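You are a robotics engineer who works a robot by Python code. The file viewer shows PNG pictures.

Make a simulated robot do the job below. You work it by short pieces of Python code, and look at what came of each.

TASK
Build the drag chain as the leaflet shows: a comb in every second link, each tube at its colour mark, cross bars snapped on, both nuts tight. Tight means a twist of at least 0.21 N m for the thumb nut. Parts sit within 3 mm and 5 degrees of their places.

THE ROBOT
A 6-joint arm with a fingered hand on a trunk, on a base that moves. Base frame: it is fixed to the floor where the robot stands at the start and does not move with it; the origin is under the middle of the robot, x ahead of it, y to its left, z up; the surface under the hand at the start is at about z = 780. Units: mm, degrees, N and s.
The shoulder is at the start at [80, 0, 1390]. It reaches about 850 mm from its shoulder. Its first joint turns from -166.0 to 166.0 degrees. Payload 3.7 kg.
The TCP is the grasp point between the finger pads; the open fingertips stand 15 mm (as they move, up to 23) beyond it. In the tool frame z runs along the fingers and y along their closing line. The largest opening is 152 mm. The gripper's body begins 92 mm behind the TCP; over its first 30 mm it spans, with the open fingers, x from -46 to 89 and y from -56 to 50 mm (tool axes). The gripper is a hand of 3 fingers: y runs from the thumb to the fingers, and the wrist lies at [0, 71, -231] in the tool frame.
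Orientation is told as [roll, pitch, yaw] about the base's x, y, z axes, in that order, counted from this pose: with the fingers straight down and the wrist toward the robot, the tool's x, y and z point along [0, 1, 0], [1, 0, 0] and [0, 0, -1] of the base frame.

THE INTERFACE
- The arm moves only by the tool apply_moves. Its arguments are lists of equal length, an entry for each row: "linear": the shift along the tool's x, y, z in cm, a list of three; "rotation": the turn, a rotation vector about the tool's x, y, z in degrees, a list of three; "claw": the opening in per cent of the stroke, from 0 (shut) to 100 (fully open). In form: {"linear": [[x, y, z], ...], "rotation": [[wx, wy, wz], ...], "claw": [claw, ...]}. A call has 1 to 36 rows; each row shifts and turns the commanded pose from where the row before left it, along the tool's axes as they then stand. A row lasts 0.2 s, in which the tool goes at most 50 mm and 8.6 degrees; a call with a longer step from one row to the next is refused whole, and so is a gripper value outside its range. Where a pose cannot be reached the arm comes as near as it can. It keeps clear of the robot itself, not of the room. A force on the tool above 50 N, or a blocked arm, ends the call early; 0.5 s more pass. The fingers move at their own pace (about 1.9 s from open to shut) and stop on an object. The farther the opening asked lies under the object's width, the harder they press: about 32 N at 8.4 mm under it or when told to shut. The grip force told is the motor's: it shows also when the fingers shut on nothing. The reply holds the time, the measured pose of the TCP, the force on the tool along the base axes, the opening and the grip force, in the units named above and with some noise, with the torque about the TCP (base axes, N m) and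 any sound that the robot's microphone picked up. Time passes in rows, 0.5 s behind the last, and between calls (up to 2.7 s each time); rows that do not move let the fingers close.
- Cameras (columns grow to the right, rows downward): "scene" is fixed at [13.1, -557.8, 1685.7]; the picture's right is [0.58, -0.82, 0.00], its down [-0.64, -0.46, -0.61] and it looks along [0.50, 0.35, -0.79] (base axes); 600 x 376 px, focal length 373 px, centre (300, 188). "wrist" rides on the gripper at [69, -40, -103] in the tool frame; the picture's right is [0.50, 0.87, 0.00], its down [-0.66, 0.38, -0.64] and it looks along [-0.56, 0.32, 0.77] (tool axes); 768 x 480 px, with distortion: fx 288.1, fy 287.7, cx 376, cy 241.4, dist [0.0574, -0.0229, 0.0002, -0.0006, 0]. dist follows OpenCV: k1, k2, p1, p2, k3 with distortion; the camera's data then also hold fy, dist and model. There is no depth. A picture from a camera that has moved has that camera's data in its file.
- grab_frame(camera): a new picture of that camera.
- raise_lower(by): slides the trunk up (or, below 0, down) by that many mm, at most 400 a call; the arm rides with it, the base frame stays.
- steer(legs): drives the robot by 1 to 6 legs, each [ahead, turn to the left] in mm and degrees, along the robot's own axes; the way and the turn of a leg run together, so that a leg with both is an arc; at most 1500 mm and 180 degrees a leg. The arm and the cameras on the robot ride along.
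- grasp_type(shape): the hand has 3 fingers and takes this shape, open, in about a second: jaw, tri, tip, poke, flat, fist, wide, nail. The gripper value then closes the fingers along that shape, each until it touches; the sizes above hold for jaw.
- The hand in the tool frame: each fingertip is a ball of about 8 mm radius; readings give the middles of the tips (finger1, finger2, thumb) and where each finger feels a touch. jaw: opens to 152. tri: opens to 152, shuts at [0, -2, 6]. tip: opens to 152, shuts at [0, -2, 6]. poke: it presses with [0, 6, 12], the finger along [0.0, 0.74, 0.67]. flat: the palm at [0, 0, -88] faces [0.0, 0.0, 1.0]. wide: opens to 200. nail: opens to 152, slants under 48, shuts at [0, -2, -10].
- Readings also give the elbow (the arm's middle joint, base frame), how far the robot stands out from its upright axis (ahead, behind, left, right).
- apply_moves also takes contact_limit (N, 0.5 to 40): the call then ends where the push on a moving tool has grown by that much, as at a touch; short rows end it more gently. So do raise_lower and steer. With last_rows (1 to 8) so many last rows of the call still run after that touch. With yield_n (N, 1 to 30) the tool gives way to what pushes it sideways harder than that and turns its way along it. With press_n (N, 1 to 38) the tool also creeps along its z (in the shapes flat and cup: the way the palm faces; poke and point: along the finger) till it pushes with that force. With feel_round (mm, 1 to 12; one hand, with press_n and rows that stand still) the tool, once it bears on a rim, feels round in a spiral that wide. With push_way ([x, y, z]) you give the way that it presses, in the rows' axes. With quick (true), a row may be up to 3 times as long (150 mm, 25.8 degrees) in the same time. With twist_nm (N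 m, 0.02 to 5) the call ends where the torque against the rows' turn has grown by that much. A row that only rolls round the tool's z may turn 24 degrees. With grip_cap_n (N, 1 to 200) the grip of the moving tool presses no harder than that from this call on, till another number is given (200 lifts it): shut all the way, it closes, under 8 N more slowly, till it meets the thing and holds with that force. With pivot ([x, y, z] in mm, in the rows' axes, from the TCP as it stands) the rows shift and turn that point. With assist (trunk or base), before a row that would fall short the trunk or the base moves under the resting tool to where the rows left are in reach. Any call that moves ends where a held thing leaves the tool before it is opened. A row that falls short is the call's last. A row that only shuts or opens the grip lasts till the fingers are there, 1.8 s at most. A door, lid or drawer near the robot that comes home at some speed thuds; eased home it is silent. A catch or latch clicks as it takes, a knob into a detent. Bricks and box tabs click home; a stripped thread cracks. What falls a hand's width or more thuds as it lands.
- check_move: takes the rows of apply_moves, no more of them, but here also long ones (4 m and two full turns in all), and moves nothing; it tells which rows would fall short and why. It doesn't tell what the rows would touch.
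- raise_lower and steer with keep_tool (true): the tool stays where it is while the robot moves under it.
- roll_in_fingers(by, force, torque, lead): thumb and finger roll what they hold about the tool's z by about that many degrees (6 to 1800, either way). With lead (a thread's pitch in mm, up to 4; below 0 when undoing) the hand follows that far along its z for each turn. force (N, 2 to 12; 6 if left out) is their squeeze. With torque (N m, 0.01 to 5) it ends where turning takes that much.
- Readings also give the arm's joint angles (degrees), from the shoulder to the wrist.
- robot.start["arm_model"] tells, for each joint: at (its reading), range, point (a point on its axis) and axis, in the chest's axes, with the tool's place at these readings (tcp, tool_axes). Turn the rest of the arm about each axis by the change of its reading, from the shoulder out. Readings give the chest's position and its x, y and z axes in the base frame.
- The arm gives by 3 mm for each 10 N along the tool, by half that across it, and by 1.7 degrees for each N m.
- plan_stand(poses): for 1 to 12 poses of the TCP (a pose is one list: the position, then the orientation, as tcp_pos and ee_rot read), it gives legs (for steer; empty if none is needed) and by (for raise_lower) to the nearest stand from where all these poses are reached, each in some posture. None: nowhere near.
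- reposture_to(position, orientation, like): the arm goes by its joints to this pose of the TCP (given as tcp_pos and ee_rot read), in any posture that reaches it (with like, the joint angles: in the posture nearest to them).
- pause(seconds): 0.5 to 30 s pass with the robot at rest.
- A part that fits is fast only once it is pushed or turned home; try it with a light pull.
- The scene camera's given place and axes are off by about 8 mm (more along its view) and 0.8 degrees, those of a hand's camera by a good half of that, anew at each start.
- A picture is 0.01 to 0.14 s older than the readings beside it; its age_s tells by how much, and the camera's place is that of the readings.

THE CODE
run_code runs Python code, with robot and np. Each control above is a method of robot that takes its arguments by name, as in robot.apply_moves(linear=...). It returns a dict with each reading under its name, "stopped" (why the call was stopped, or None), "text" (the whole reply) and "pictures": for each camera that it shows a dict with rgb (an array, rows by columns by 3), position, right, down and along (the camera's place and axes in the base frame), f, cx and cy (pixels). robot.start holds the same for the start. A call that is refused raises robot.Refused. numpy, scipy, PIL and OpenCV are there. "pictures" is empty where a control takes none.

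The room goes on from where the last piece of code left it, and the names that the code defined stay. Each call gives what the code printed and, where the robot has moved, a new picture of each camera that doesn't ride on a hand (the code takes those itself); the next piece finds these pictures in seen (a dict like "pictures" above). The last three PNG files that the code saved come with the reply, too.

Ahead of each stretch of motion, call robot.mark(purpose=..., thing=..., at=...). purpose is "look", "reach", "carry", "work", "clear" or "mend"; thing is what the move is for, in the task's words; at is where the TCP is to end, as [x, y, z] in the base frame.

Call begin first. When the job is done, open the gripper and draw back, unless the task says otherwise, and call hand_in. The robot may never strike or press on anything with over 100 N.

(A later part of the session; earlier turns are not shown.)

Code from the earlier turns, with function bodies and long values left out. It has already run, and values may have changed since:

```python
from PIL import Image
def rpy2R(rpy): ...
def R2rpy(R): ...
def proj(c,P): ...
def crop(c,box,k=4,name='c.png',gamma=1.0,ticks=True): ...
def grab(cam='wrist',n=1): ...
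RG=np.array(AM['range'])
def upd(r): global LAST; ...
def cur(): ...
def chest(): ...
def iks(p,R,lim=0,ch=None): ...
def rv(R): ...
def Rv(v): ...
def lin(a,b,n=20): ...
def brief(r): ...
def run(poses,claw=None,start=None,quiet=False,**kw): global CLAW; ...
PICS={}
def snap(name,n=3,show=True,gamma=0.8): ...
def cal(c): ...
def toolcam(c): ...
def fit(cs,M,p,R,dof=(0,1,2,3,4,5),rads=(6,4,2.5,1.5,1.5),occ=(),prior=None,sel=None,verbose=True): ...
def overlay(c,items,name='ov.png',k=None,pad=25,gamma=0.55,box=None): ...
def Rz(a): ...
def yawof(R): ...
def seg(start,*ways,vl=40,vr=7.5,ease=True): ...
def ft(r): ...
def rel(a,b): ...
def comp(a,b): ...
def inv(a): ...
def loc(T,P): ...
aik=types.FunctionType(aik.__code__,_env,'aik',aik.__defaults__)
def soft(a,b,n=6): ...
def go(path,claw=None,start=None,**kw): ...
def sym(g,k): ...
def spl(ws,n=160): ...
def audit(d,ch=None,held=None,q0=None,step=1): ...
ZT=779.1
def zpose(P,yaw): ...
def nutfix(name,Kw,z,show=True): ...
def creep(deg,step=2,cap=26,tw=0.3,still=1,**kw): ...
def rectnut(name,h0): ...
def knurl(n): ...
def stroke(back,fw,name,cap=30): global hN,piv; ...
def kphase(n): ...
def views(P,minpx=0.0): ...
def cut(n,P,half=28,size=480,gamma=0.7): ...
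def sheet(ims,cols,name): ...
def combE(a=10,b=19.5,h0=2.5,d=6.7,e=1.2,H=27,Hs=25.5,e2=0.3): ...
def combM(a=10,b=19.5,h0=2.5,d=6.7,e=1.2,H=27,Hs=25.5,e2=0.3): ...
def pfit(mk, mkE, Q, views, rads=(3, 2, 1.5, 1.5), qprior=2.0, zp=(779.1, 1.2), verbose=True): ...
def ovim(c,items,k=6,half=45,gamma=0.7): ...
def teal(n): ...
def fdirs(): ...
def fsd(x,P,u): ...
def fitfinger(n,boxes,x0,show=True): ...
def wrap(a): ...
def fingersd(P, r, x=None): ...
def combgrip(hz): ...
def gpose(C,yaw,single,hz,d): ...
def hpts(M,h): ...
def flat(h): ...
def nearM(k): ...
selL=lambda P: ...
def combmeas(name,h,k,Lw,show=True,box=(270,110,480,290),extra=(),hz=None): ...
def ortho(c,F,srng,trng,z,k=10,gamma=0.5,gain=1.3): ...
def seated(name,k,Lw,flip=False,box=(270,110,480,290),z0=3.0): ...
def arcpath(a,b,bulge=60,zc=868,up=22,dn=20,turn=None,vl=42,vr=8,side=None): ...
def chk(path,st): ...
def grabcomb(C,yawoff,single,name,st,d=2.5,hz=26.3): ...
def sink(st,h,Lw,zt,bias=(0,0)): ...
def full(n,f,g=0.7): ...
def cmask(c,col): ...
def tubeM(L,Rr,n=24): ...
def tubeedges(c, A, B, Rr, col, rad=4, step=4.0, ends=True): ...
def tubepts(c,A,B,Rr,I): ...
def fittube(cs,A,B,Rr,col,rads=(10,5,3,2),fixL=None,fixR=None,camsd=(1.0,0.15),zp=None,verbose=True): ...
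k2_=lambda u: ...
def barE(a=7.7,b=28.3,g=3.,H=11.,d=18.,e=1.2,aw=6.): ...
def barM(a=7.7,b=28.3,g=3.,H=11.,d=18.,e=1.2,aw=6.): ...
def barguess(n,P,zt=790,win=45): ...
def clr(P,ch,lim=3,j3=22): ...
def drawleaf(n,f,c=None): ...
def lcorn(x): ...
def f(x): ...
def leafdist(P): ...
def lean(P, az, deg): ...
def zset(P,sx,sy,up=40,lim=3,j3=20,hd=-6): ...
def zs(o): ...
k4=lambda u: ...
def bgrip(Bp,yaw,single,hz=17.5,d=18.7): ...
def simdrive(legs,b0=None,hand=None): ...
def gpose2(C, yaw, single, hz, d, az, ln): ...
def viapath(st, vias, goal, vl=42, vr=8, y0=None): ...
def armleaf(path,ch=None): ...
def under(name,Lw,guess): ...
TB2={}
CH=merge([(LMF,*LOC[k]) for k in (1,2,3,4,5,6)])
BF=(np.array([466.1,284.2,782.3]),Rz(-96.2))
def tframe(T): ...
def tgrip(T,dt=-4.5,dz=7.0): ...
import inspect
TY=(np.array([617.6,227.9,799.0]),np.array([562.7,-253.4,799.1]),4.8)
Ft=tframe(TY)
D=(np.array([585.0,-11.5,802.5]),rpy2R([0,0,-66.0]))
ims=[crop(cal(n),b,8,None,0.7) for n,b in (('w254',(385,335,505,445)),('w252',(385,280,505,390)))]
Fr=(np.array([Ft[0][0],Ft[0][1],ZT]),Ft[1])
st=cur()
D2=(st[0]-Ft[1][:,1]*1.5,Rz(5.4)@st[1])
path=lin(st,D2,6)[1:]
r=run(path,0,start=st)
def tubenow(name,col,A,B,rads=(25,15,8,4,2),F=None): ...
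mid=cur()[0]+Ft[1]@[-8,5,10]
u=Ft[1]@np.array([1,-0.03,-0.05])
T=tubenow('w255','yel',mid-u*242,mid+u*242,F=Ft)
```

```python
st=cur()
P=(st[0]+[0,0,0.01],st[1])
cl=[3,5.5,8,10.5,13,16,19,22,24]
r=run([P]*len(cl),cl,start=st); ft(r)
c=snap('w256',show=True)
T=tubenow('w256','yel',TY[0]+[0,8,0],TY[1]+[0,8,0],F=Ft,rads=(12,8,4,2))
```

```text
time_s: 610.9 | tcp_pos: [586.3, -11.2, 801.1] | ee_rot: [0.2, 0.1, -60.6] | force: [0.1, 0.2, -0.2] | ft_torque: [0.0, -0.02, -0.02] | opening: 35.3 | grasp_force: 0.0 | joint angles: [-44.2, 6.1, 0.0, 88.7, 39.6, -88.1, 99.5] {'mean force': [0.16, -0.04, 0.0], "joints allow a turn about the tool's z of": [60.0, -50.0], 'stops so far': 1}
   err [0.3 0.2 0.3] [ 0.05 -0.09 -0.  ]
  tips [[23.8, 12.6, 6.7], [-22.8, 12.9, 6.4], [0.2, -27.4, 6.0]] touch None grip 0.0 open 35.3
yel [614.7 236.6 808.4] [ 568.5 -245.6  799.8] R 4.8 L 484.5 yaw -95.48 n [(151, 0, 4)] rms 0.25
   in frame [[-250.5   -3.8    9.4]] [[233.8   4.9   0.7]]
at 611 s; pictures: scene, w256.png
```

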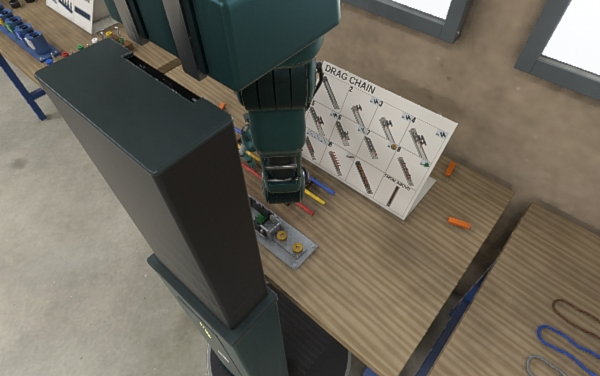

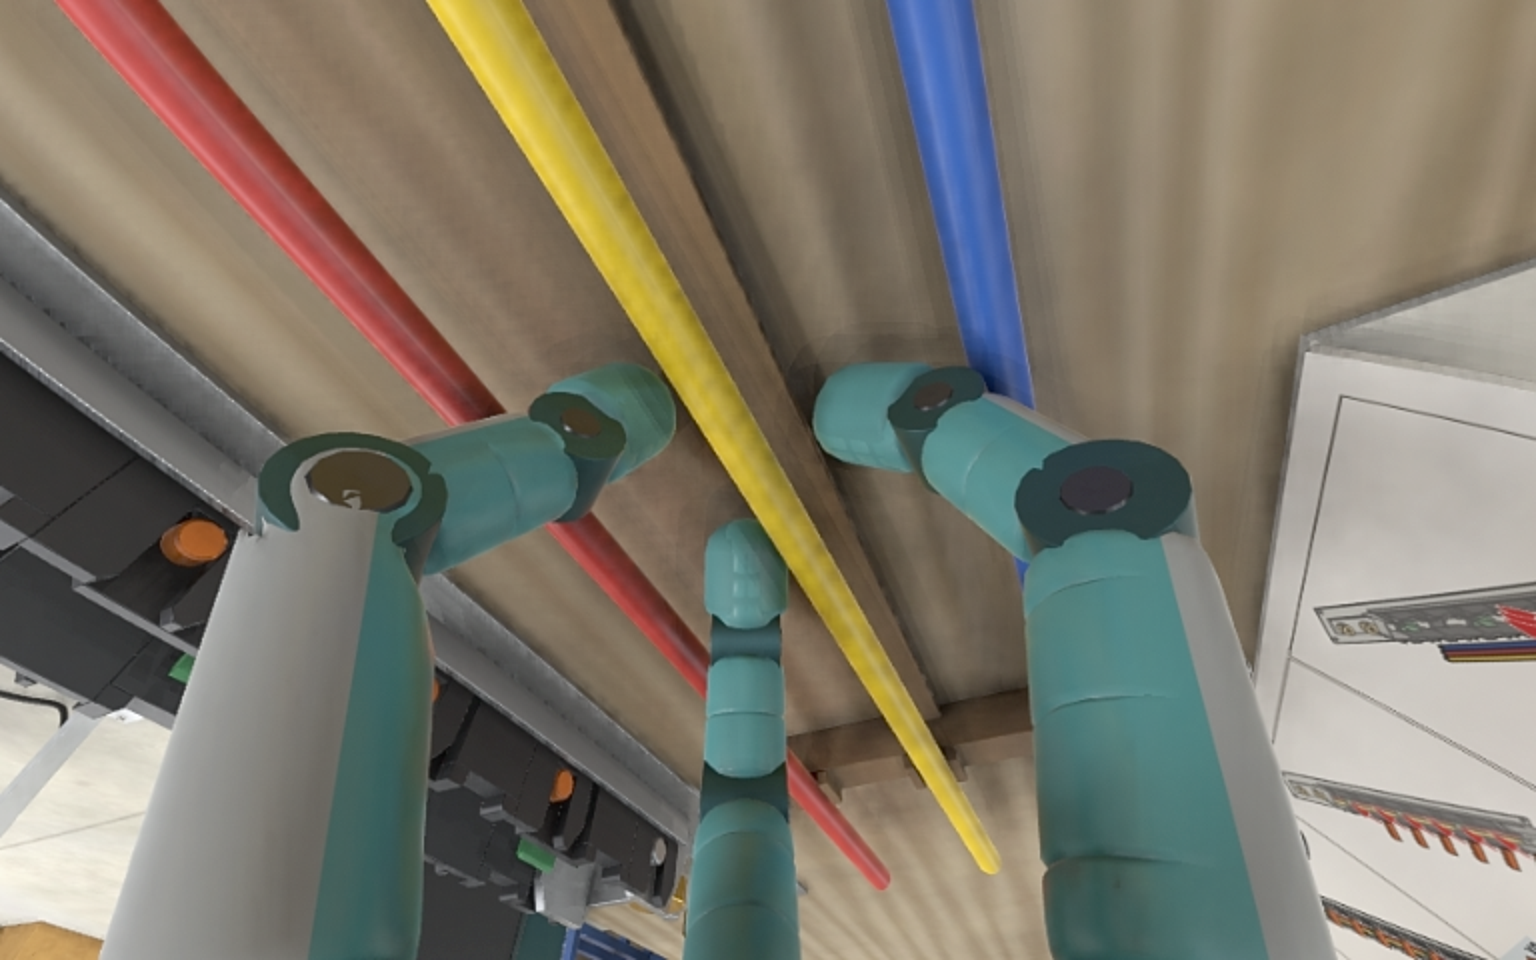

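```python
for n in ('w249','w250','w256'):
    T=fittube([cal(n)],TY[0],TY[1],4.9,'yel',fixL=484.5,zp=(799,0.1),camsd=(0.01,0.01)); print(loc(Ft,T[0]).round(1),loc(Ft,T[1]).round(1))
for n in ('w249','w250','w256'):
    T=fittube([cal(n)],TY[0],TY[1],4.95,'yel',fixL=484.5,fixR=4.95,camsd=(0.01,0.01)); print(loc(Ft,T[0]).round(1),loc(Ft,T[1]).round(1))
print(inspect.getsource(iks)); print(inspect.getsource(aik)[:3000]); print([ (j.get('range')) for j in robot.start['arm_model']['joints']] if 'joints' in robot.start['arm_model'] else robot.start['arm_model'].keys())
```

```text
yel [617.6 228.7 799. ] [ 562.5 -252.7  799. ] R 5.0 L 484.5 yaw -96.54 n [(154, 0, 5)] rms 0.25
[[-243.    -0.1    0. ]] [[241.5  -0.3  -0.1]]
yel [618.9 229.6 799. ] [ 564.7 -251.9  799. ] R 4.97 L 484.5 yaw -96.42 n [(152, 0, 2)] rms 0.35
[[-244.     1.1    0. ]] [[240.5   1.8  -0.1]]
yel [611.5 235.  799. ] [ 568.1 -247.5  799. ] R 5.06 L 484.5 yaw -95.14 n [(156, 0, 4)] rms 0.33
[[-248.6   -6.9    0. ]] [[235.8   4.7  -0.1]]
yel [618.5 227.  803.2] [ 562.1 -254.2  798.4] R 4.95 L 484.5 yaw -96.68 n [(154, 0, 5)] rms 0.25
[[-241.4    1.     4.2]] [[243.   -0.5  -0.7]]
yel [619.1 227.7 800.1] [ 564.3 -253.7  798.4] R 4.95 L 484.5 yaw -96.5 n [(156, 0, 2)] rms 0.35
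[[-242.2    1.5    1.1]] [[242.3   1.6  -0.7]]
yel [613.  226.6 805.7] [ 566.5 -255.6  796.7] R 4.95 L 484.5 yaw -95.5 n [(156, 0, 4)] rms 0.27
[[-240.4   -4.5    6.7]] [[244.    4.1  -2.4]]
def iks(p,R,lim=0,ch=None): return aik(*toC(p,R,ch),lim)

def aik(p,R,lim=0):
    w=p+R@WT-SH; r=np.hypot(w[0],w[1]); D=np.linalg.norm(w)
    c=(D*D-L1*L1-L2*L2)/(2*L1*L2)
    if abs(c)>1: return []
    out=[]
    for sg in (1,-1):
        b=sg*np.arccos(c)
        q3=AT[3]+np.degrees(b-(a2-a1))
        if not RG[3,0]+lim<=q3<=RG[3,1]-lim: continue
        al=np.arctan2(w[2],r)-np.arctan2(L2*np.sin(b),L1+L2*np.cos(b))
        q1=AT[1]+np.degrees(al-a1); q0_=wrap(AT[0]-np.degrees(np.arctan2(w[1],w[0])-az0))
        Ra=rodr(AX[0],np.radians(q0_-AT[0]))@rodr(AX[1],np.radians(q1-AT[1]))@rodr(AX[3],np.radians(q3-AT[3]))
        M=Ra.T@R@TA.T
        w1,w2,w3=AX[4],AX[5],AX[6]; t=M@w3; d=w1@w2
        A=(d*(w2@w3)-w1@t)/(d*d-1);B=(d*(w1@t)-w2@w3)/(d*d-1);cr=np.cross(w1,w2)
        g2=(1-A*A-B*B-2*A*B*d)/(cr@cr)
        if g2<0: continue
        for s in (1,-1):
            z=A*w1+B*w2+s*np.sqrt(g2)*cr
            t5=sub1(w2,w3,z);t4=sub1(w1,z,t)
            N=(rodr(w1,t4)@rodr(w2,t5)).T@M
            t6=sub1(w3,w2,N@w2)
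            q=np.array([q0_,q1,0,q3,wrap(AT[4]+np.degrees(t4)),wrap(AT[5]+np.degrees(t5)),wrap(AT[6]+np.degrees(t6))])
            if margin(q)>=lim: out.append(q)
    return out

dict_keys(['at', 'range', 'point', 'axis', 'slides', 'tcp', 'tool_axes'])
at 611 s; pictures: none, as the robot has not moved
```

```python
TY2=(np.array([611.8,234.5,799.5]),np.array([567.6,-248.,799.2]),4.8); F2=tframe(TY2)
def tgrip2(T,dt=3.9,dz=5.0,ln=0):
    F=tframe(T); y=yawof(F[1])+90; R=lean(zpose(F[0],y),y,ln)[1]
    # tube axis at tool (0,-dt,dz)
    return F[0]-R@[0,-dt,dz],R
G=tgrip2(TY2,ln=-3); print(G[0],R2rpy(G[1]))
ch=chest(); ch2=(ch[0]+[0,0,88],ch[1]); st=cur(); st2=(st[0]+[0,0,88],st[1]); Hv=(G[0]+[0,0,30],G[1])
d=lin(st2,Hv,20)+lin(Hv,G,5)[1:]
Q=audit(d,ch2); print(Q[[0,10,20,-1]].round(1)); print(RG)
for col in ('red','blu'):
    for ln in (0,-3,-6):
        g=tgrip2(TB2[col],ln=ln); print(col,ln,[q.round(1).tolist() for q in iks(*g,0,ch2) if q[5]<0])
g=zpose(BF[0]+BF[1]@[228.4,17,50],-6.2); print([q.round(1).tolist() for q in iks(*g,0,ch2) if q[5]<0])
```

```text
[593.31782726  -7.08141547 804.5472579 ] [ 0.         -3.         -5.23404143]
q min [ -48.    6.   44.   26. -103.   43.] max [-44.  24.  88.  40. -88.  99.] jump 3.1 leaf 82.0 wall 352.0 low [871, 866, 860, 854, 849, 843, 837, 832, 826, 820, 815, 803, 791]
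[[ -44.1    6.2    0.    88.4   39.6  -88.    99.2]
 [ -45.4   13.     0.    73.6   36.9  -98.1   73.4]
 [ -48.3   20.3    0.    56.8   26.9 -102.8   47.2]
 [ -48.3   23.9    0.    43.6   26.3  -94.2   42.8]]
[[-164.  164.]
 [ -66.  124.]
 [   0.    0.]
 [   2.  147.]
 [-164.  164.]
 [-115.   55.]
 [-172.  172.]]
red 0 [[-51.3, 17.2, 0.0, 53.8, 30.4, -97.4, 48.1]]
red -3 [[-52.8, 15.1, 0.0, 57.9, 28.9, -96.5, 50.1]]
red -6 [[-54.5, 13.2, 0.0, 61.3, 27.2, -95.3, 52.0]]
blu 0 []
blu -3 [[-42.4, 38.0, 0.0, 15.6, 24.1, -83.3, 33.1], [-42.4, 39.8, 0.0, 11.4, 24.3, -81.2, 32.2]]
blu -6 [[-43.6, 30.0, 0.0, 33.0, 22.7, -89.2, 37.9]]
[[-68.4, 14.5, 0.0, 64.4, 36.8, -95.0, 66.2]]
at 611 s; pictures: none, as the robot has not moved
```

```python
for up in (50,60,70,80):
    ch2=(ch[0]+[0,0,up],ch[1]); out=[]
    for col,Tt,ln in (('yel',TY2,-3),('red',TB2['red'],-3),('blu',TB2['blu'],-3)):
        g=tgrip2(Tt,ln=ln)
        for dz in (0,45):
            s=[q for q in iks(g[0]+[0,0,dz],g[1],0,ch2) if q[5]<0]; out.append(f"{col}+{dz}:"+(f"{s[0][3]:.0f}/{s[0][5]:.0f}" if s else '--'))
    for dz in (48,70):
        g=lean(zpose(BF[0]+BF[1]@[228.4,17,dz],-6.2),-6.2,-3); s=[q for q in iks(*g,0,ch2) if q[5]<0]; out.append(f"lane+{dz}:"+(f"{s[0][3]:.0f}/{s[0][5]:.0f}" if s else '--'))
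    print(up,' '.join(out))
```

```text
50 yel+0:60/-105 yel+45:73/-115 red+0:71/-105 red+45:83/-114 blu+0:48/-102 blu+45:63/-114 lane+48:77/-101 lane+70:82/-105
60 yel+0:56/-102 yel+45:70/-113 red+0:68/-103 red+45:80/-112 blu+0:43/-99 blu+45:61/-111 lane+48:74/-99 lane+70:80/-103
70 yel+0:52/-100 yel+45:68/-110 red+0:64/-101 red+45:78/-110 blu+0:37/-96 blu+45:57/-109 lane+48:72/-97 lane+70:78/-101
80 yel+0:48/-97 yel+45:65/-108 red+0:61/-98 red+45:75/-108 blu+0:29/-91 blu+45:54/-107 lane+48:69/-95 lane+70:75/-100
at 611 s; pictures: none, as the robot has not moved
```

```python
Hv=(G[0]+[0,0,26]+F2[1][:,1]*1.0,G[1])
robot.mark(purpose='mend',thing='yellow tube',at=G[0].round(1).tolist())
r=upd(robot.raise_lower(by=75.0)); brief(r)
st=cur()
path=seg(st,Hv,vl=30,vr=8)
r=go(path,24,start=st)
c=snap('w257',show=True)
T=fittube([cal('w257')],TY2[0],TY2[1],4.9,'yel',fixL=484.5,zp=(799,0.1),camsd=(0.01,0.01)); print(loc(F2,T[0]).round(1),loc(F2,T[1]).round(1))
T=fittube([cal('w257'),cal('w256')],TY2[0],TY2[1],4.9,'yel',fixL=484.5,camsd=(0.7,0.15)); print(loc(F2,T[0]).round(1),loc(F2,T[1]).round(1))
print(chest()[0])
```

```text
time_s: 612.4 | tcp_pos: [584.8, -11.3, 877.0] | ee_rot: [0.2, 0.1, -60.6] | force: [0.2, -0.3, 1.1] | ft_torque: [0.0, 0.01, -0.03] | opening: 35.3 | grasp_force: 0.0 | joint angles: [-44.3, 6.2, 0.0, 88.7, 39.6, -88.1, 99.5] {'stops so far': 1}
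time_s: 614.5 | tcp_pos: [594.1, -5.0, 830.0] | ee_rot: [0.1, -2.9, -5.0] | force: [-0.5, -0.5, 0.1] | ft_torque: [0.0, -0.02, 0.02] | opening: 35.3 | grasp_force: 0.1 | joint angles: [-48.2, 19.9, 0.0, 59.4, 27.2, -104.9, 48.0] {"joints allow a turn about the tool's z of": [120.0, -230.0], 'stops so far': 1}
   err [-0.2  2.2 -0.5] [0.11 0.09 0.24]
yel [614.2 228.9 799. ] [ 566.7 -253.3  799. ] R 5.06 L 484.5 yaw -95.62 n [(158, 0, 5)] rms 0.31
[[-236.9    2.9   -0.5]] [[247.6  -0.4  -0.2]]
yel [612.  223.6 804.3] [ 566.4 -258.7  796.4] R 4.99 L 484.5 yaw -95.4 n [(161, 0, 5), (162, 0, 4)] rms 0.27
[[-231.5    1.2    4.8]] [[253.   -0.2  -2.8]]
[ 276.3 -269.  1454.9]
at 614 s; pictures: scene, w257.png
```

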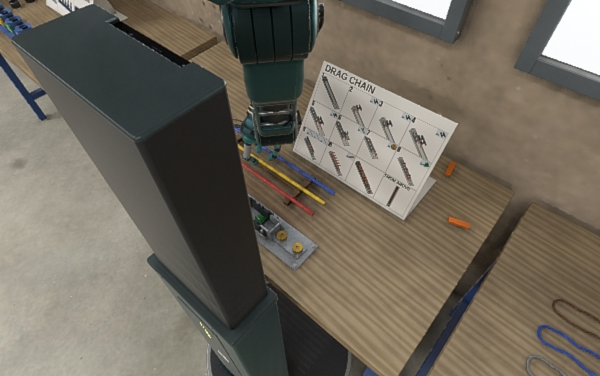

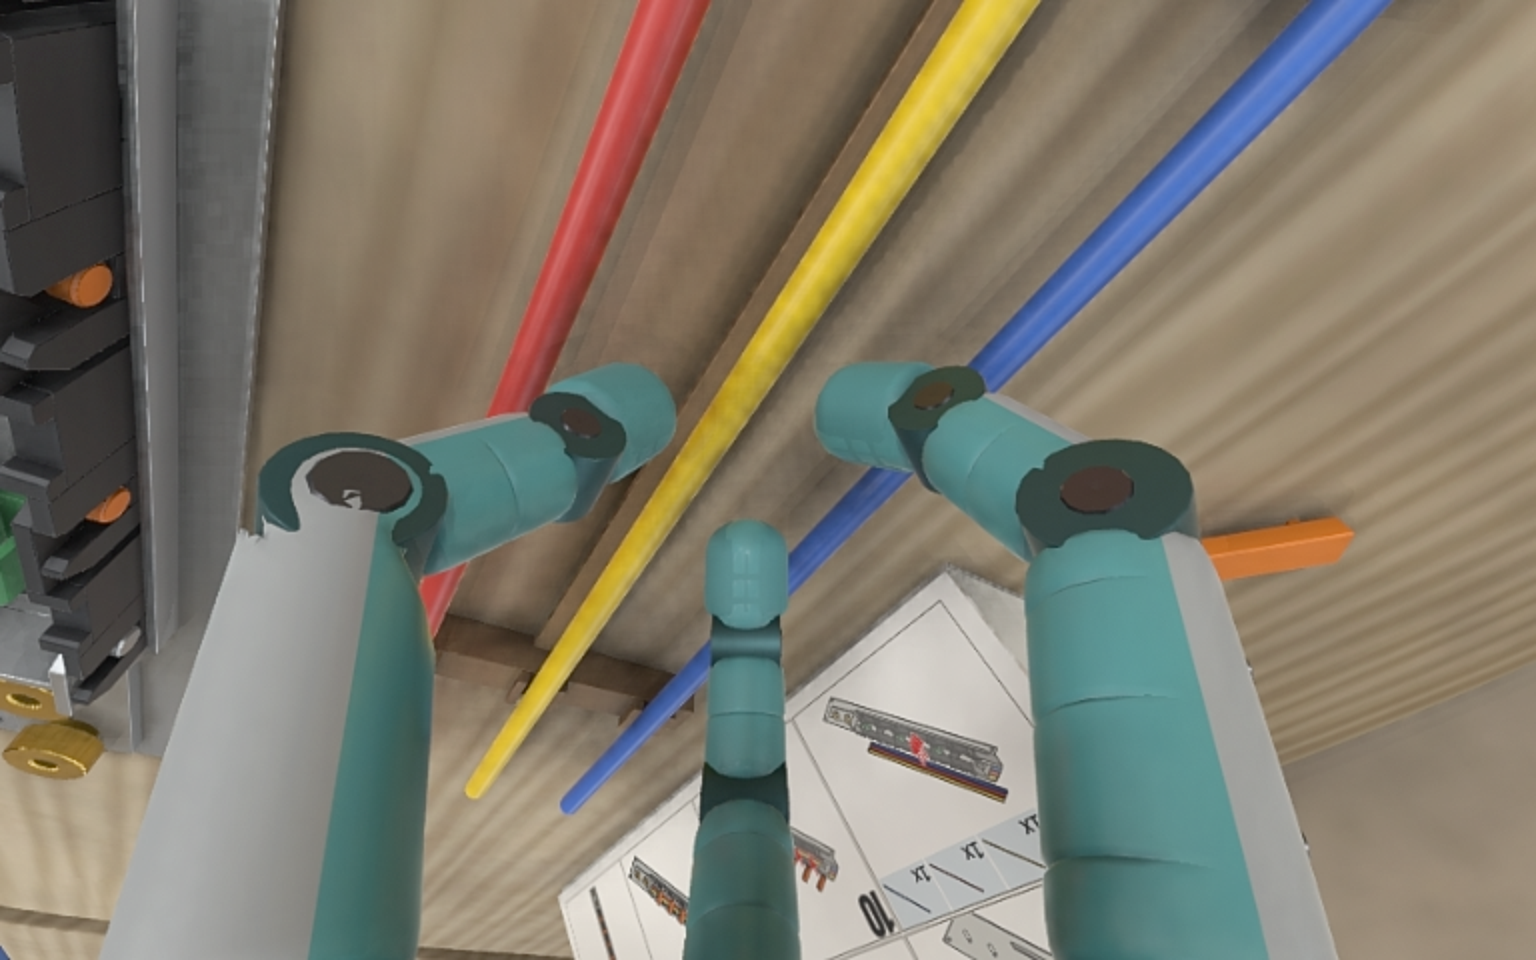

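```python
for n in ('w249','w250','w254','w256','w257'):
    out=[]
    for col,T0 in (('red',TB2['red']),('yel',TY2 if n>='w256' else TB2['yel']),('blu',TB2['blu'])):
        if col=='yel' and n=='w254': continue
        try:
            T=fittube([cal(n)],T0[0],T0[1],4.85,col,fixL=484.5,zp=(799,0.1),camsd=(0.01,0.01),verbose=False); Fq=tframe(TB2[col])
            I=tubeedges(cal(n),T[0],T[1],T[2],col,2)[0]; ne=int((I[:,1]==0).sum())
            out.append(f"{col} A{loc(Fq,T[0])[0][1]:.1f} B{loc(Fq,T[1])[0][1]:.1f} ds {loc(Fq,(T[0]+T[1])/2)[0][0]:.1f} ({ne}) R{T[2]:.2f}")
        except Exception as e: out.append(col+' fail')
    print(n,' | '.join(out))
sc=grab('scene',4); crop(sc,(225,110,345,225),9,'sc.png',0.8);
```

```text
w249 red A-0.1 B-1.5 ds -1.6 (5) R4.83 | yel A-0.4 B-1.1 ds -2.3 (5) R5.00 | blu A-2.2 B-2.6 ds -0.1 (0) R4.80
w250 red A1.6 B0.6 ds -1.1 (5) R4.72 | yel A0.8 B1.0 ds -3.2 (2) R4.97 | blu A-2.0 B-0.0 ds 0.1 (0) R4.70
w254 red A0.6 B0.0 ds -1.6 (4) R4.82 | blu A-1.5 B-1.1 ds -0.1 (0) R4.79
w256 red A2.4 B1.4 ds -4.3 (4) R4.75 | yel A-7.2 B3.9 ds -7.9 (4) R5.06 | blu A-1.4 B-0.1 ds 0.1 (0) R4.76
w257 red A0.4 B1.6 ds 3.9 (0) R4.79 | yel A-3.9 B3.2 ds -2.1 (5) R5.06 | blu A-1.0 B-0.0 ds -1.2 (3) R4.72
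at 614 s; pictures: sc.png
```

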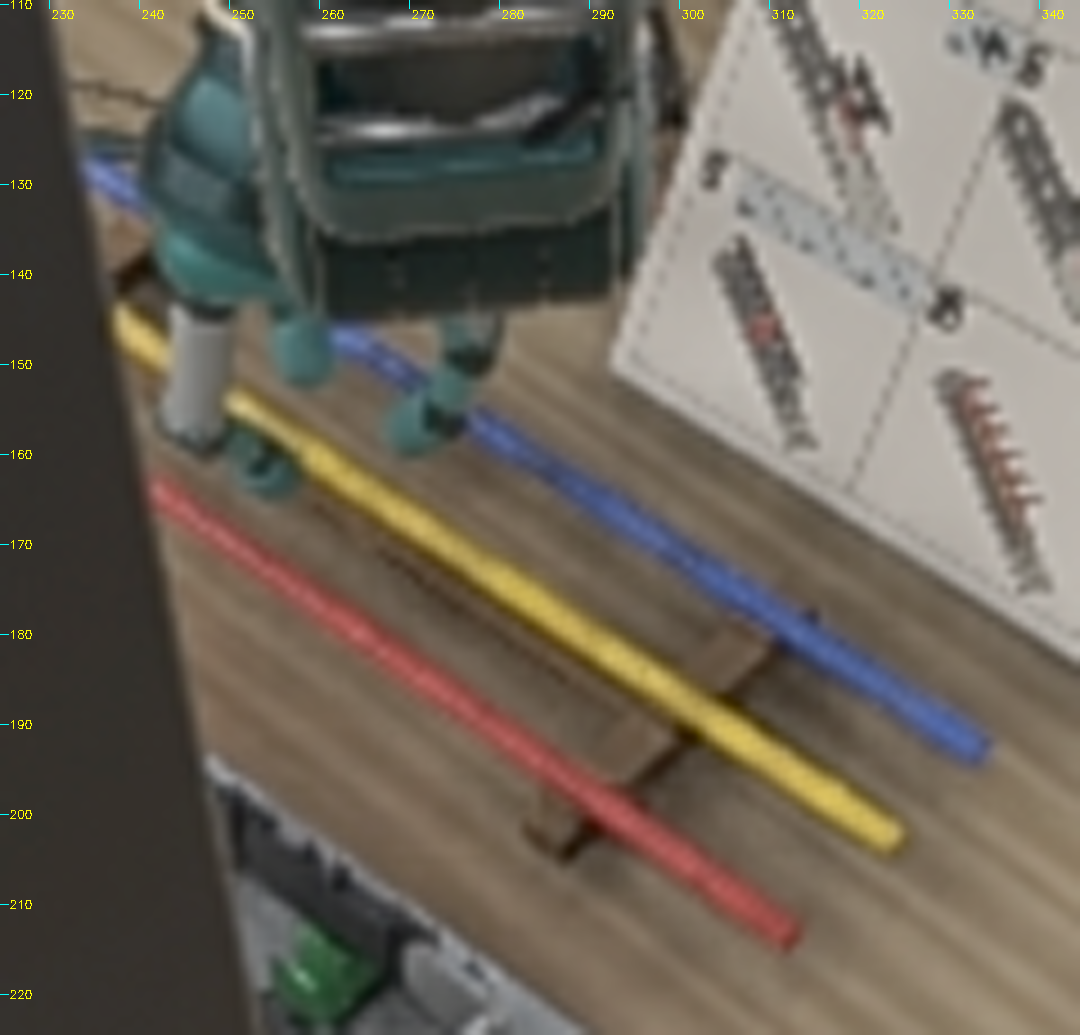

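```python
u=np.array([np.cos(np.radians(-95.6)),np.sin(np.radians(-95.6)),0]); m=np.array([590.2,-13.2,799.3])
TY3=(m-u*242.2,m+u*242.2,4.8); F3=tframe(TY3)
G=tgrip2(TY3,dt=3.9,dz=4.0,ln=-3); print(G[0])
st=cur()
G1=(G[0]+F3[1][:,1]*0.7,G[1])
r=run(soft(st,G1,5),[24,24,23,22,21],start=st,contact_limit=5); ft(r)
if not r['stopped']:
    st=cur(); cl=[17,14,11.5,9,9,9]
    r=run([G]*len(cl),cl,start=st,grip_cap_n=5); ft(r)
    c=snap('w258',show=True)
    T=fittube([cal('w258')],TY3[0],TY3[1],4.95,'yel',fixL=484.5,fixR=4.95,camsd=(0.01,0.01)); print(loc(F3,T[0]).round(1),loc(F3,T[1]).round(1))
```

```text
[593.86772284 -13.55962337 803.49862837]
time_s: 616.3 | tcp_pos: [594.1, -16.7, 804.4] | ee_rot: [-0.3, -3.2, -5.8] | force: [-0.3, 1.2, 0.2] | ft_torque: [0.03, 0.01, -0.01] | opening: 31.7 | grasp_force: 0.2 | joint angles: [-47.4, 21.0, 0.0, 51.7, 26.1, -99.0, 45.1] {"joints allow a turn about the tool's z of": [120.0, -230.0], 'stops so far': 1}
   err [-0.5 -3.1  0.9] [-0.32 -0.17 -0.22]
  tips [[21.7, 11.6, 6.6], [-20.4, 12.5, 5.6], [0.3, -24.7, 5.9]] touch None grip 0.2 open 31.7
time_s: 618.6 | tcp_pos: [594.8, -13.7, 803.1] | ee_rot: [0.0, -2.8, -5.8] | force: [-0.2, 0.1, -0.3] | ft_torque: [0.01, -0.02, 0.0] | opening: 19.2 | grasp_force: 5.8 | joint angles: [-47.4, 21.7, 0.0, 50.1, 26.4, -98.3, 44.5] {'mean force': [0.27, -0.15, 0.03], 'touch': [[10.6, 0.3, 3.3], [-10.3, 0.1, 3.1], [-0.1, -9.0, 2.7]], "joints allow a turn about the tool's z of": [120.0, -230.0], 'stops so far': 1}
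   err [ 0.9 -0.1 -0.4] [ 0.02  0.2  -0.2 ]
  tips [[11.2, 6.4, 3.9], [-11.7, 7.4, 3.8], [-0.1, -15.5, 4.5]] touch [[10.6, 0.3, 3.3], [-10.3, 0.1, 3.1], [-0.1, -9.0, 2.7]] grip 5.8 open 19.2
yel [614.5 209.1 801. ] [ 562.9 -272.6  797.1] R 4.95 L 484.5 yaw -96.1 n [(148, 0, 2)] rms 0.3
[[-223.6    2.4    1.7]] [[260.8  -1.8  -2.2]]
at 619 s; pictures: scene, w258.png
```

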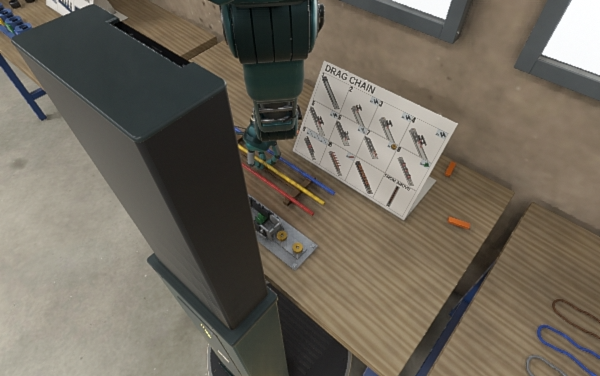

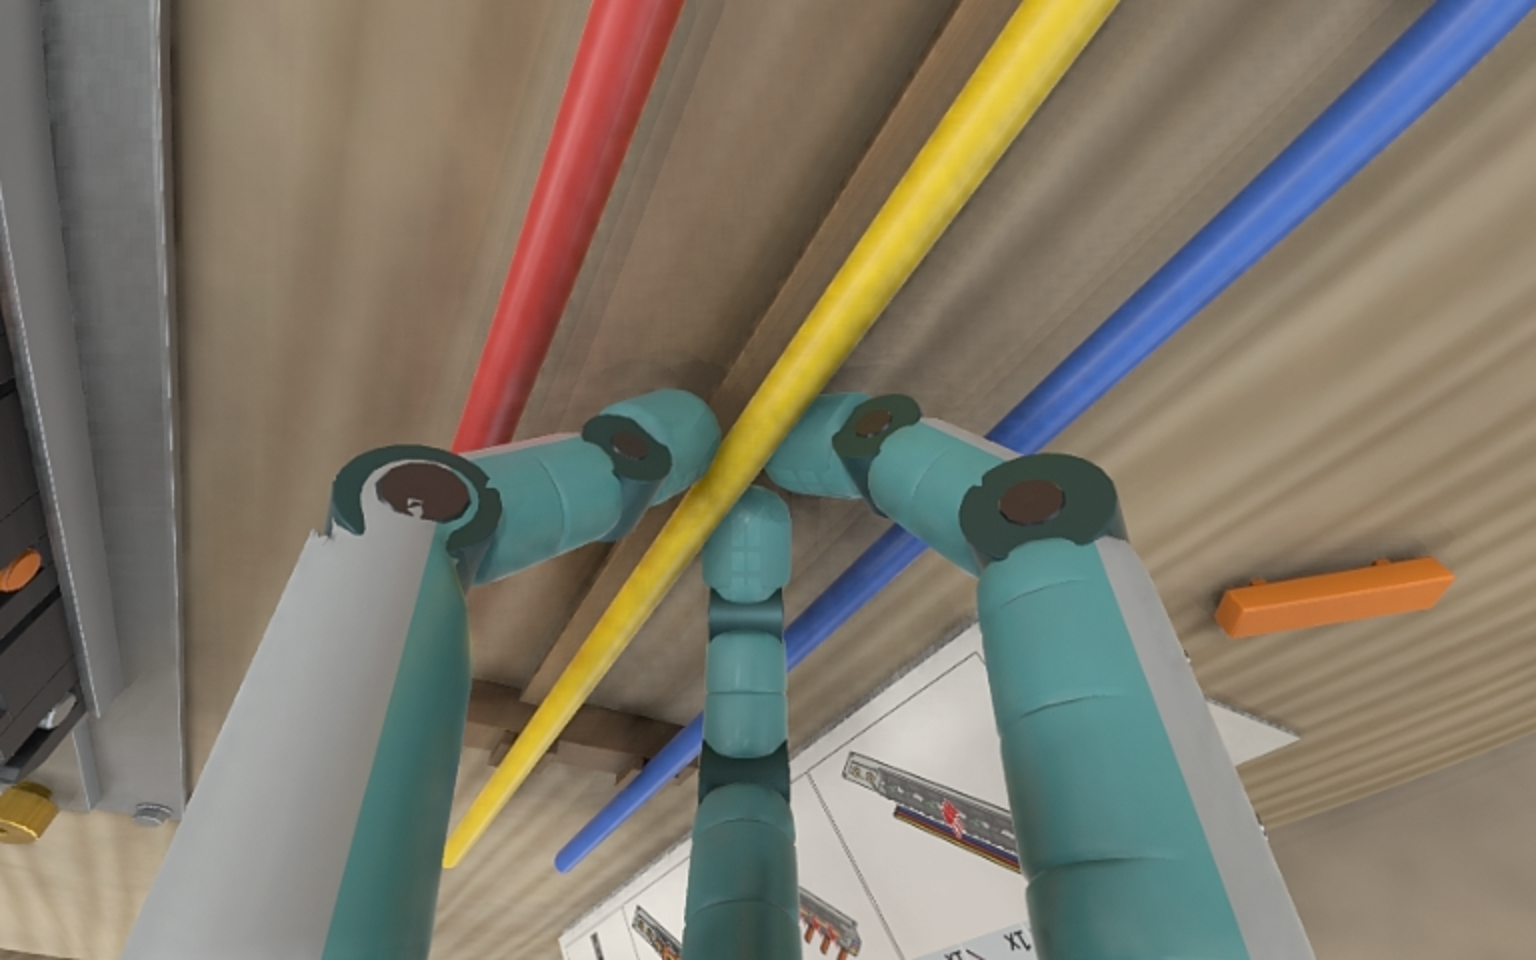

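```python
st=cur()
robot.mark(purpose='carry',thing='yellow tube',at=(BF[0]+BF[1]@[228.4,17,48]).round(1).tolist())
path=[(st[0]+[0,0,z],st[1]) for z in (3,9,17,27,37,45,49)]
r=run(path,9,start=st); ft(r)
c=snap('w259',show=True)
def tubeinhand(name,col,h=None,Rr=None,rads=(10,5,3,2)):
    Rr=Rr or {'yel':4.97,'red':4.8,'blu':4.77}[col]
    c=toolcam(PICS[name]); A,B=h if h is not None else (np.array([242.2,-4.4,3.]),np.array([-242.2,-4.4,3.]))
    T=fittube([c],A,B,Rr,col,rads=rads,fixL=484.5,fixR=Rr,camsd=(0.01,0.01),verbose=False); A,B=T[:2]; v=(B-A)/np.linalg.norm(B-A); Pm=A-v*A[0]/v[0]
    I=tubeedges(c,A,B,Rr,col,2)[0]
    print(name,'at x=0',Pm.round(2),'yaw dy/ds',np.degrees(v[1]).round(2),'pitch dz/ds',np.degrees(v[2]).round(2),'B',B.round(1),'ends',int((I[:,1]==0).sum()))
    return A,B
h=tubeinhand('w258','yel'); h=tubeinhand('w259','yel')
```

```text
time_s: 620.4 | tcp_pos: [594.0, -12.3, 852.3] | ee_rot: [0.0, -2.8, -5.8] | force: [1.1, 0.2, -0.5] | ft_torque: [0.0, -0.03, 0.01] | opening: 19.2 | grasp_force: 5.2 | joint angles: [-47.5, 18.0, 0.0, 67.3, 28.1, -110.2, 51.0] {'touch': [[11.0, -0.1, 3.0], [-11.4, -0.6, 1.4], [0.4, -8.6, 1.7]], "joints allow a turn about the tool's z of": [120.0, -10.0], 'stops so far': 1}
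   err [-0.8  1.4  0.2] [0. 0. 0.]
  tips [[10.8, 6.5, 3.6], [-11.8, 6.7, 4.2], [-0.1, -14.7, 5.4]] touch [[11.0, -0.1, 3.0], [-11.4, -0.6, 1.4], [0.4, -8.6, 1.7]] grip 5.2 open 19.2
w258 at x=0 [ 0.   -4.47  3.86] yaw dy/ds -0.27 pitch dz/ds 0.51 B [-262.8   -5.7    6.2] ends 2
w259 at x=0 [ 0.   -4.59  3.6 ] yaw dy/ds 0.15 pitch dz/ds 0.47 B [-264.3   -3.9    5.8] ends 4
at 620 s; pictures: scene, w259.png
```

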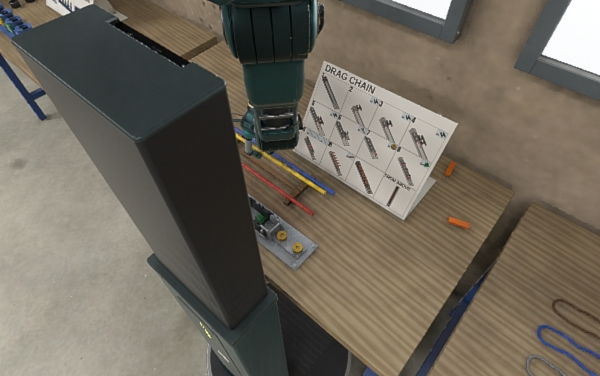

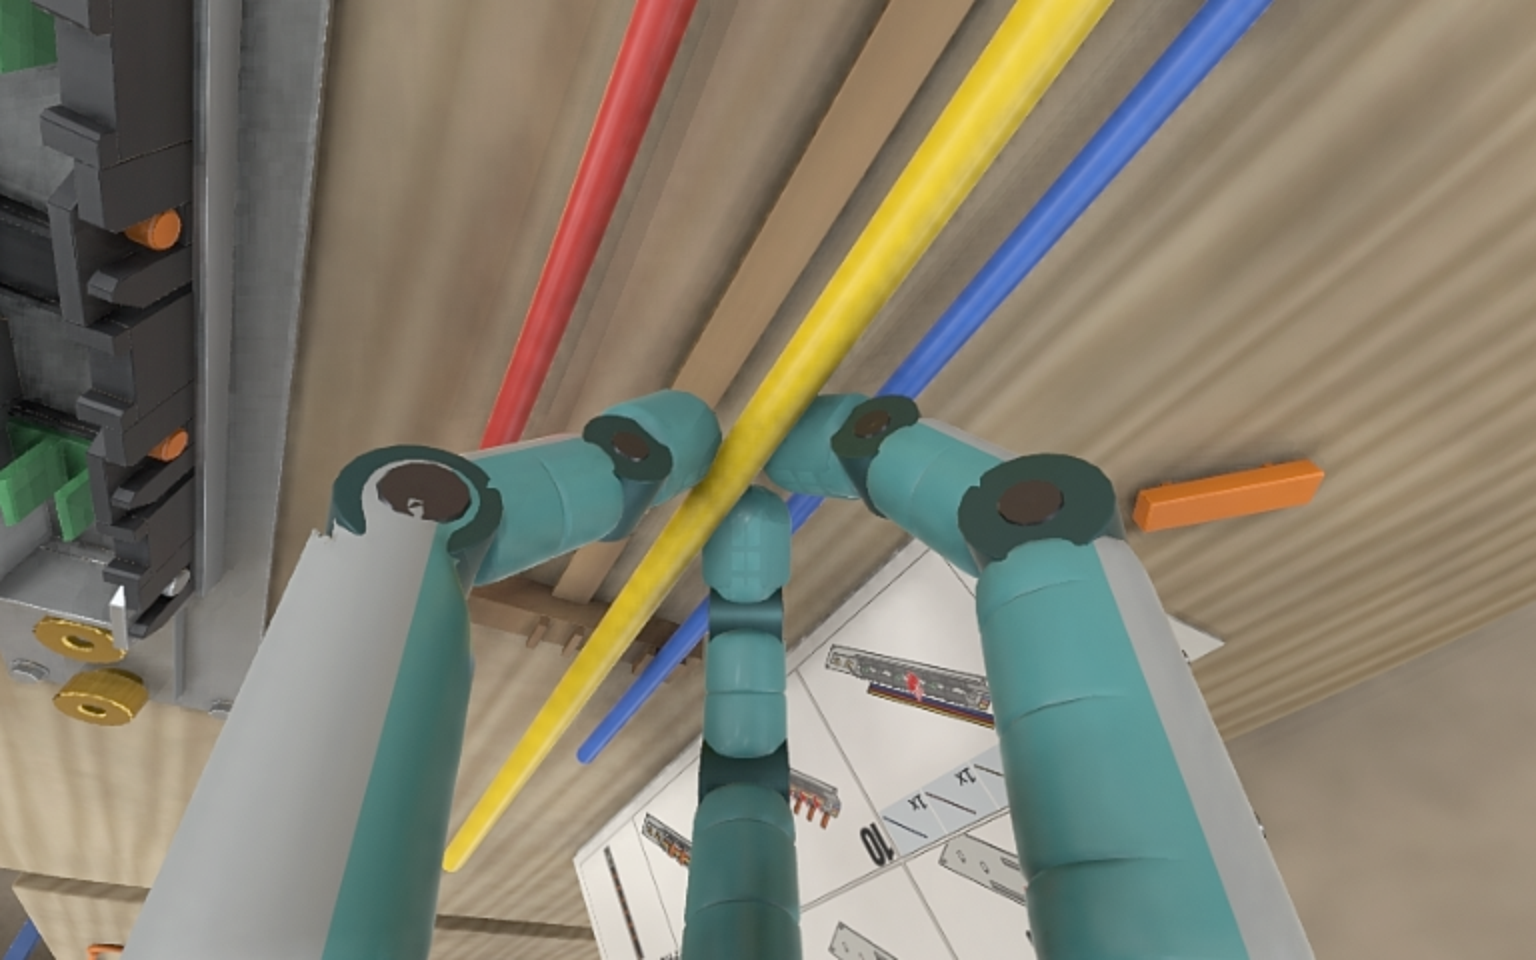

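```python
def tubetarget(h,s=228.4,t=13.0,z=45,tilt=0,ln=-3,F=None,yw=0):
    # TCP pose that puts the held tube (A,B in tool frame) at rail coords; tilt>0: A end down
    F=F or BF; A,B=h; u=(B-A)/np.linalg.norm(B-A); m=(A+B)/2
    zt=np.array([0,0,-1.]); tt=np.cross(zt,u); tt/=np.linalg.norm(tt); Ht=(m,np.c_[u,tt,np.cross(u,tt)])
    Rl=Rv([0,0,yw])@Rv([0,-tilt,0])@Rv([-ln,0,0])
    return comp(comp(F,(np.array([s,t,z],float),Rl)),inv(Ht))
hY=(np.array([242.2,-3.6,6.5]),np.array([-242.2,-5.6,0.7]))
Hv=tubetarget(hY,231,13,58); print(Hv[0],R2rpy(Hv[1]))
st=cur()
mid=((st[0]+Hv[0])/2+[0,0,5],st[1]@Rv(rv(st[1].T@Hv[1])/2))
d=spl([st,mid,Hv]); f=np.sin(np.linspace(0,np.pi/2,10)[1:])**2; path=[d[int(round(x*159))] for x in f]
audit(path)
r=go(path,9,start=st); ft(r)
c=snap('w260',show=True)
h=tubeinhand('w260','yel',h)
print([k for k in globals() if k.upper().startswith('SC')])
```

```text
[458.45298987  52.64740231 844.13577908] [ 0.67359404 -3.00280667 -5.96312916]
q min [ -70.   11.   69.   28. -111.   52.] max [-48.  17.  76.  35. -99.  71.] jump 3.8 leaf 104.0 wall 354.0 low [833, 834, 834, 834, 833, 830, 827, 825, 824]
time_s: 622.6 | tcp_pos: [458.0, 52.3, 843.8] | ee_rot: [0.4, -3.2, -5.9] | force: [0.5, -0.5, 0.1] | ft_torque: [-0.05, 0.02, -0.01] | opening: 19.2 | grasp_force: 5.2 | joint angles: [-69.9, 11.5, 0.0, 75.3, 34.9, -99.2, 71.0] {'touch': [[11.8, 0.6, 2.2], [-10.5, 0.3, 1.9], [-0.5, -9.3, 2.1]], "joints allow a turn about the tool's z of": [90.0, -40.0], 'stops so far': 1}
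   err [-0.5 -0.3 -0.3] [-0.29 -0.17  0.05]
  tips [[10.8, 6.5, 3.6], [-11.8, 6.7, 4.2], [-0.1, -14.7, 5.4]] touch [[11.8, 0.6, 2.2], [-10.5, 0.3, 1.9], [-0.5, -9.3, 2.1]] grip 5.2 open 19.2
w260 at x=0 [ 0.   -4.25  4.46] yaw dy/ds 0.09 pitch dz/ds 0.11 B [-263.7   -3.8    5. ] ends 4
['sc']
at 623 s; pictures: scene, w260.png
```

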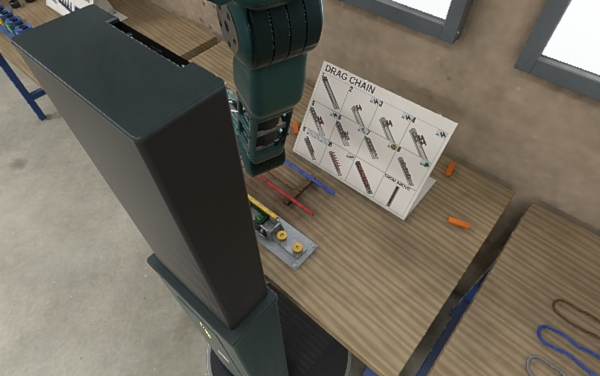

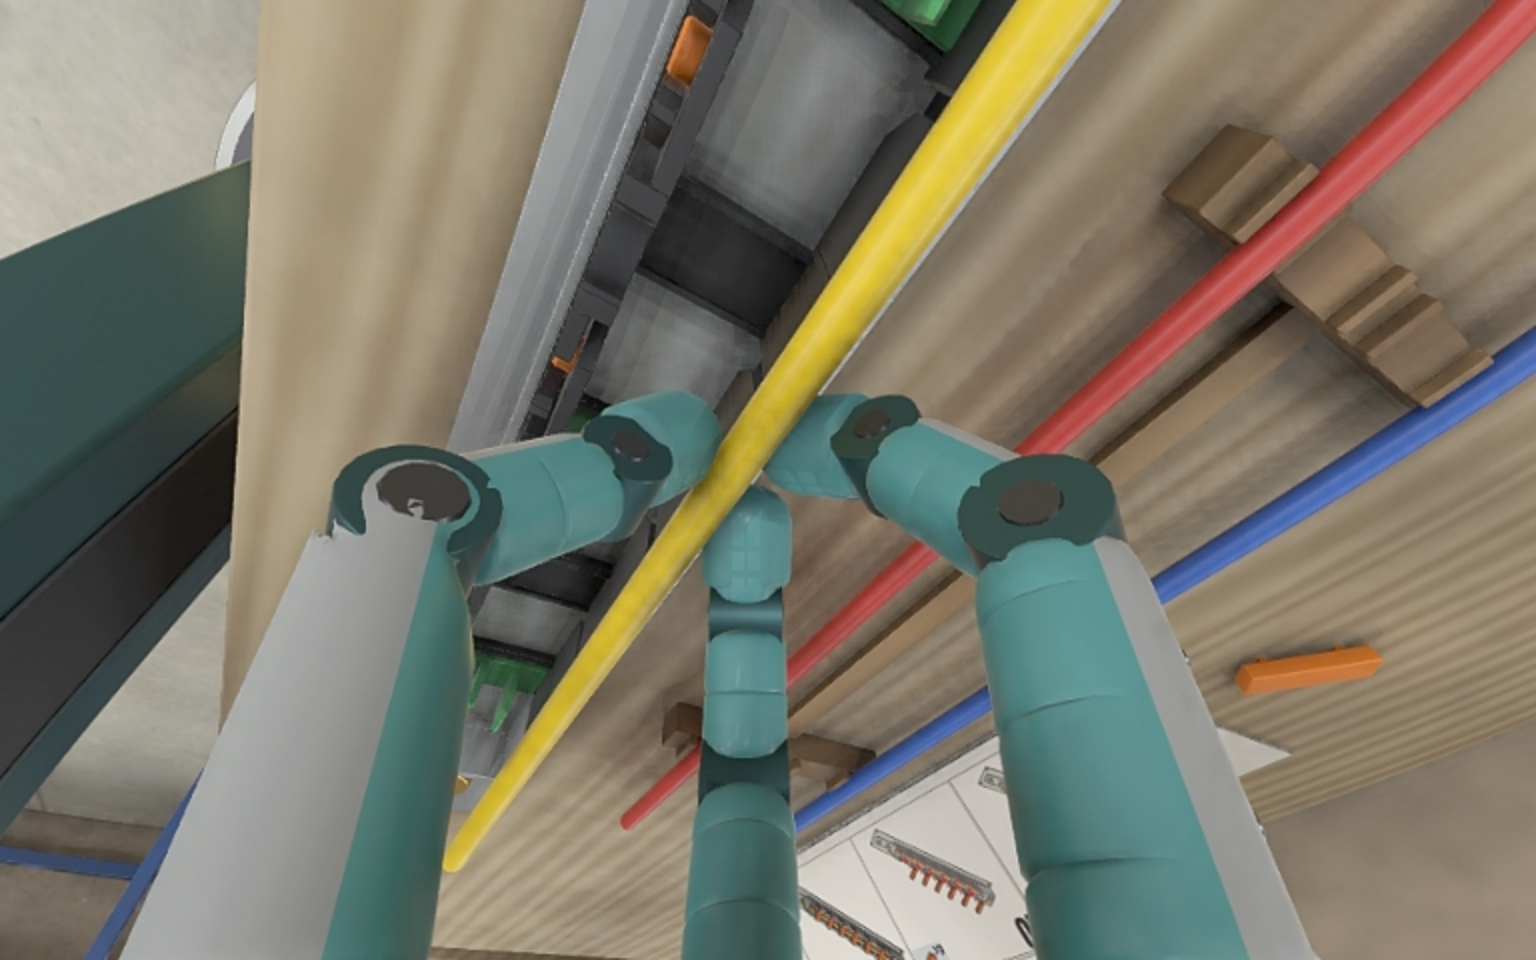

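```python
sc=grab('scene',6); SCN={'w260':sc}
crop(sc,(245,165,345,255),11,'sc.png',0.8)
c=cal('w260')
try:
    Bn=fit(c,CH,BF[0],BF[1],dof=(0,1,2,5),rads=(4,2.5,1.5,1.5))
    print(rel(BF,Bn)[0].round(2),rv(rel(BF,Bn)[1]).round(2),loc(BF,Bn[0]+Bn[1]@[228,0,0]).round(2))
    overlay(c,[(CH,)+Bn],'ov.png',box=(200,0,520,440),k=3)
except Exception as e: print(e)
for k,P in (('red',TB2['red'][1]),('blu',TB2['blu'][1]),('yel',cur()[0]+cur()[1]@hY[1])): print(k,proj(sc,P).round(1))
```

```text
fit n [1336] of [1713] rms 0.34 p [464.17 284.07 782.54] rpy [  0.     0.   -95.82] sd [0.05 0.16 0.12 0.04]
[ 0.34 -1.9   0.24] [0.   0.   0.38] [[228.34  -0.41   0.24]]
red [313.6 216.2]
blu [334.9 195.9]
yel [276.7 218.8]
at 623 s; pictures: sc.png, ov.png
```

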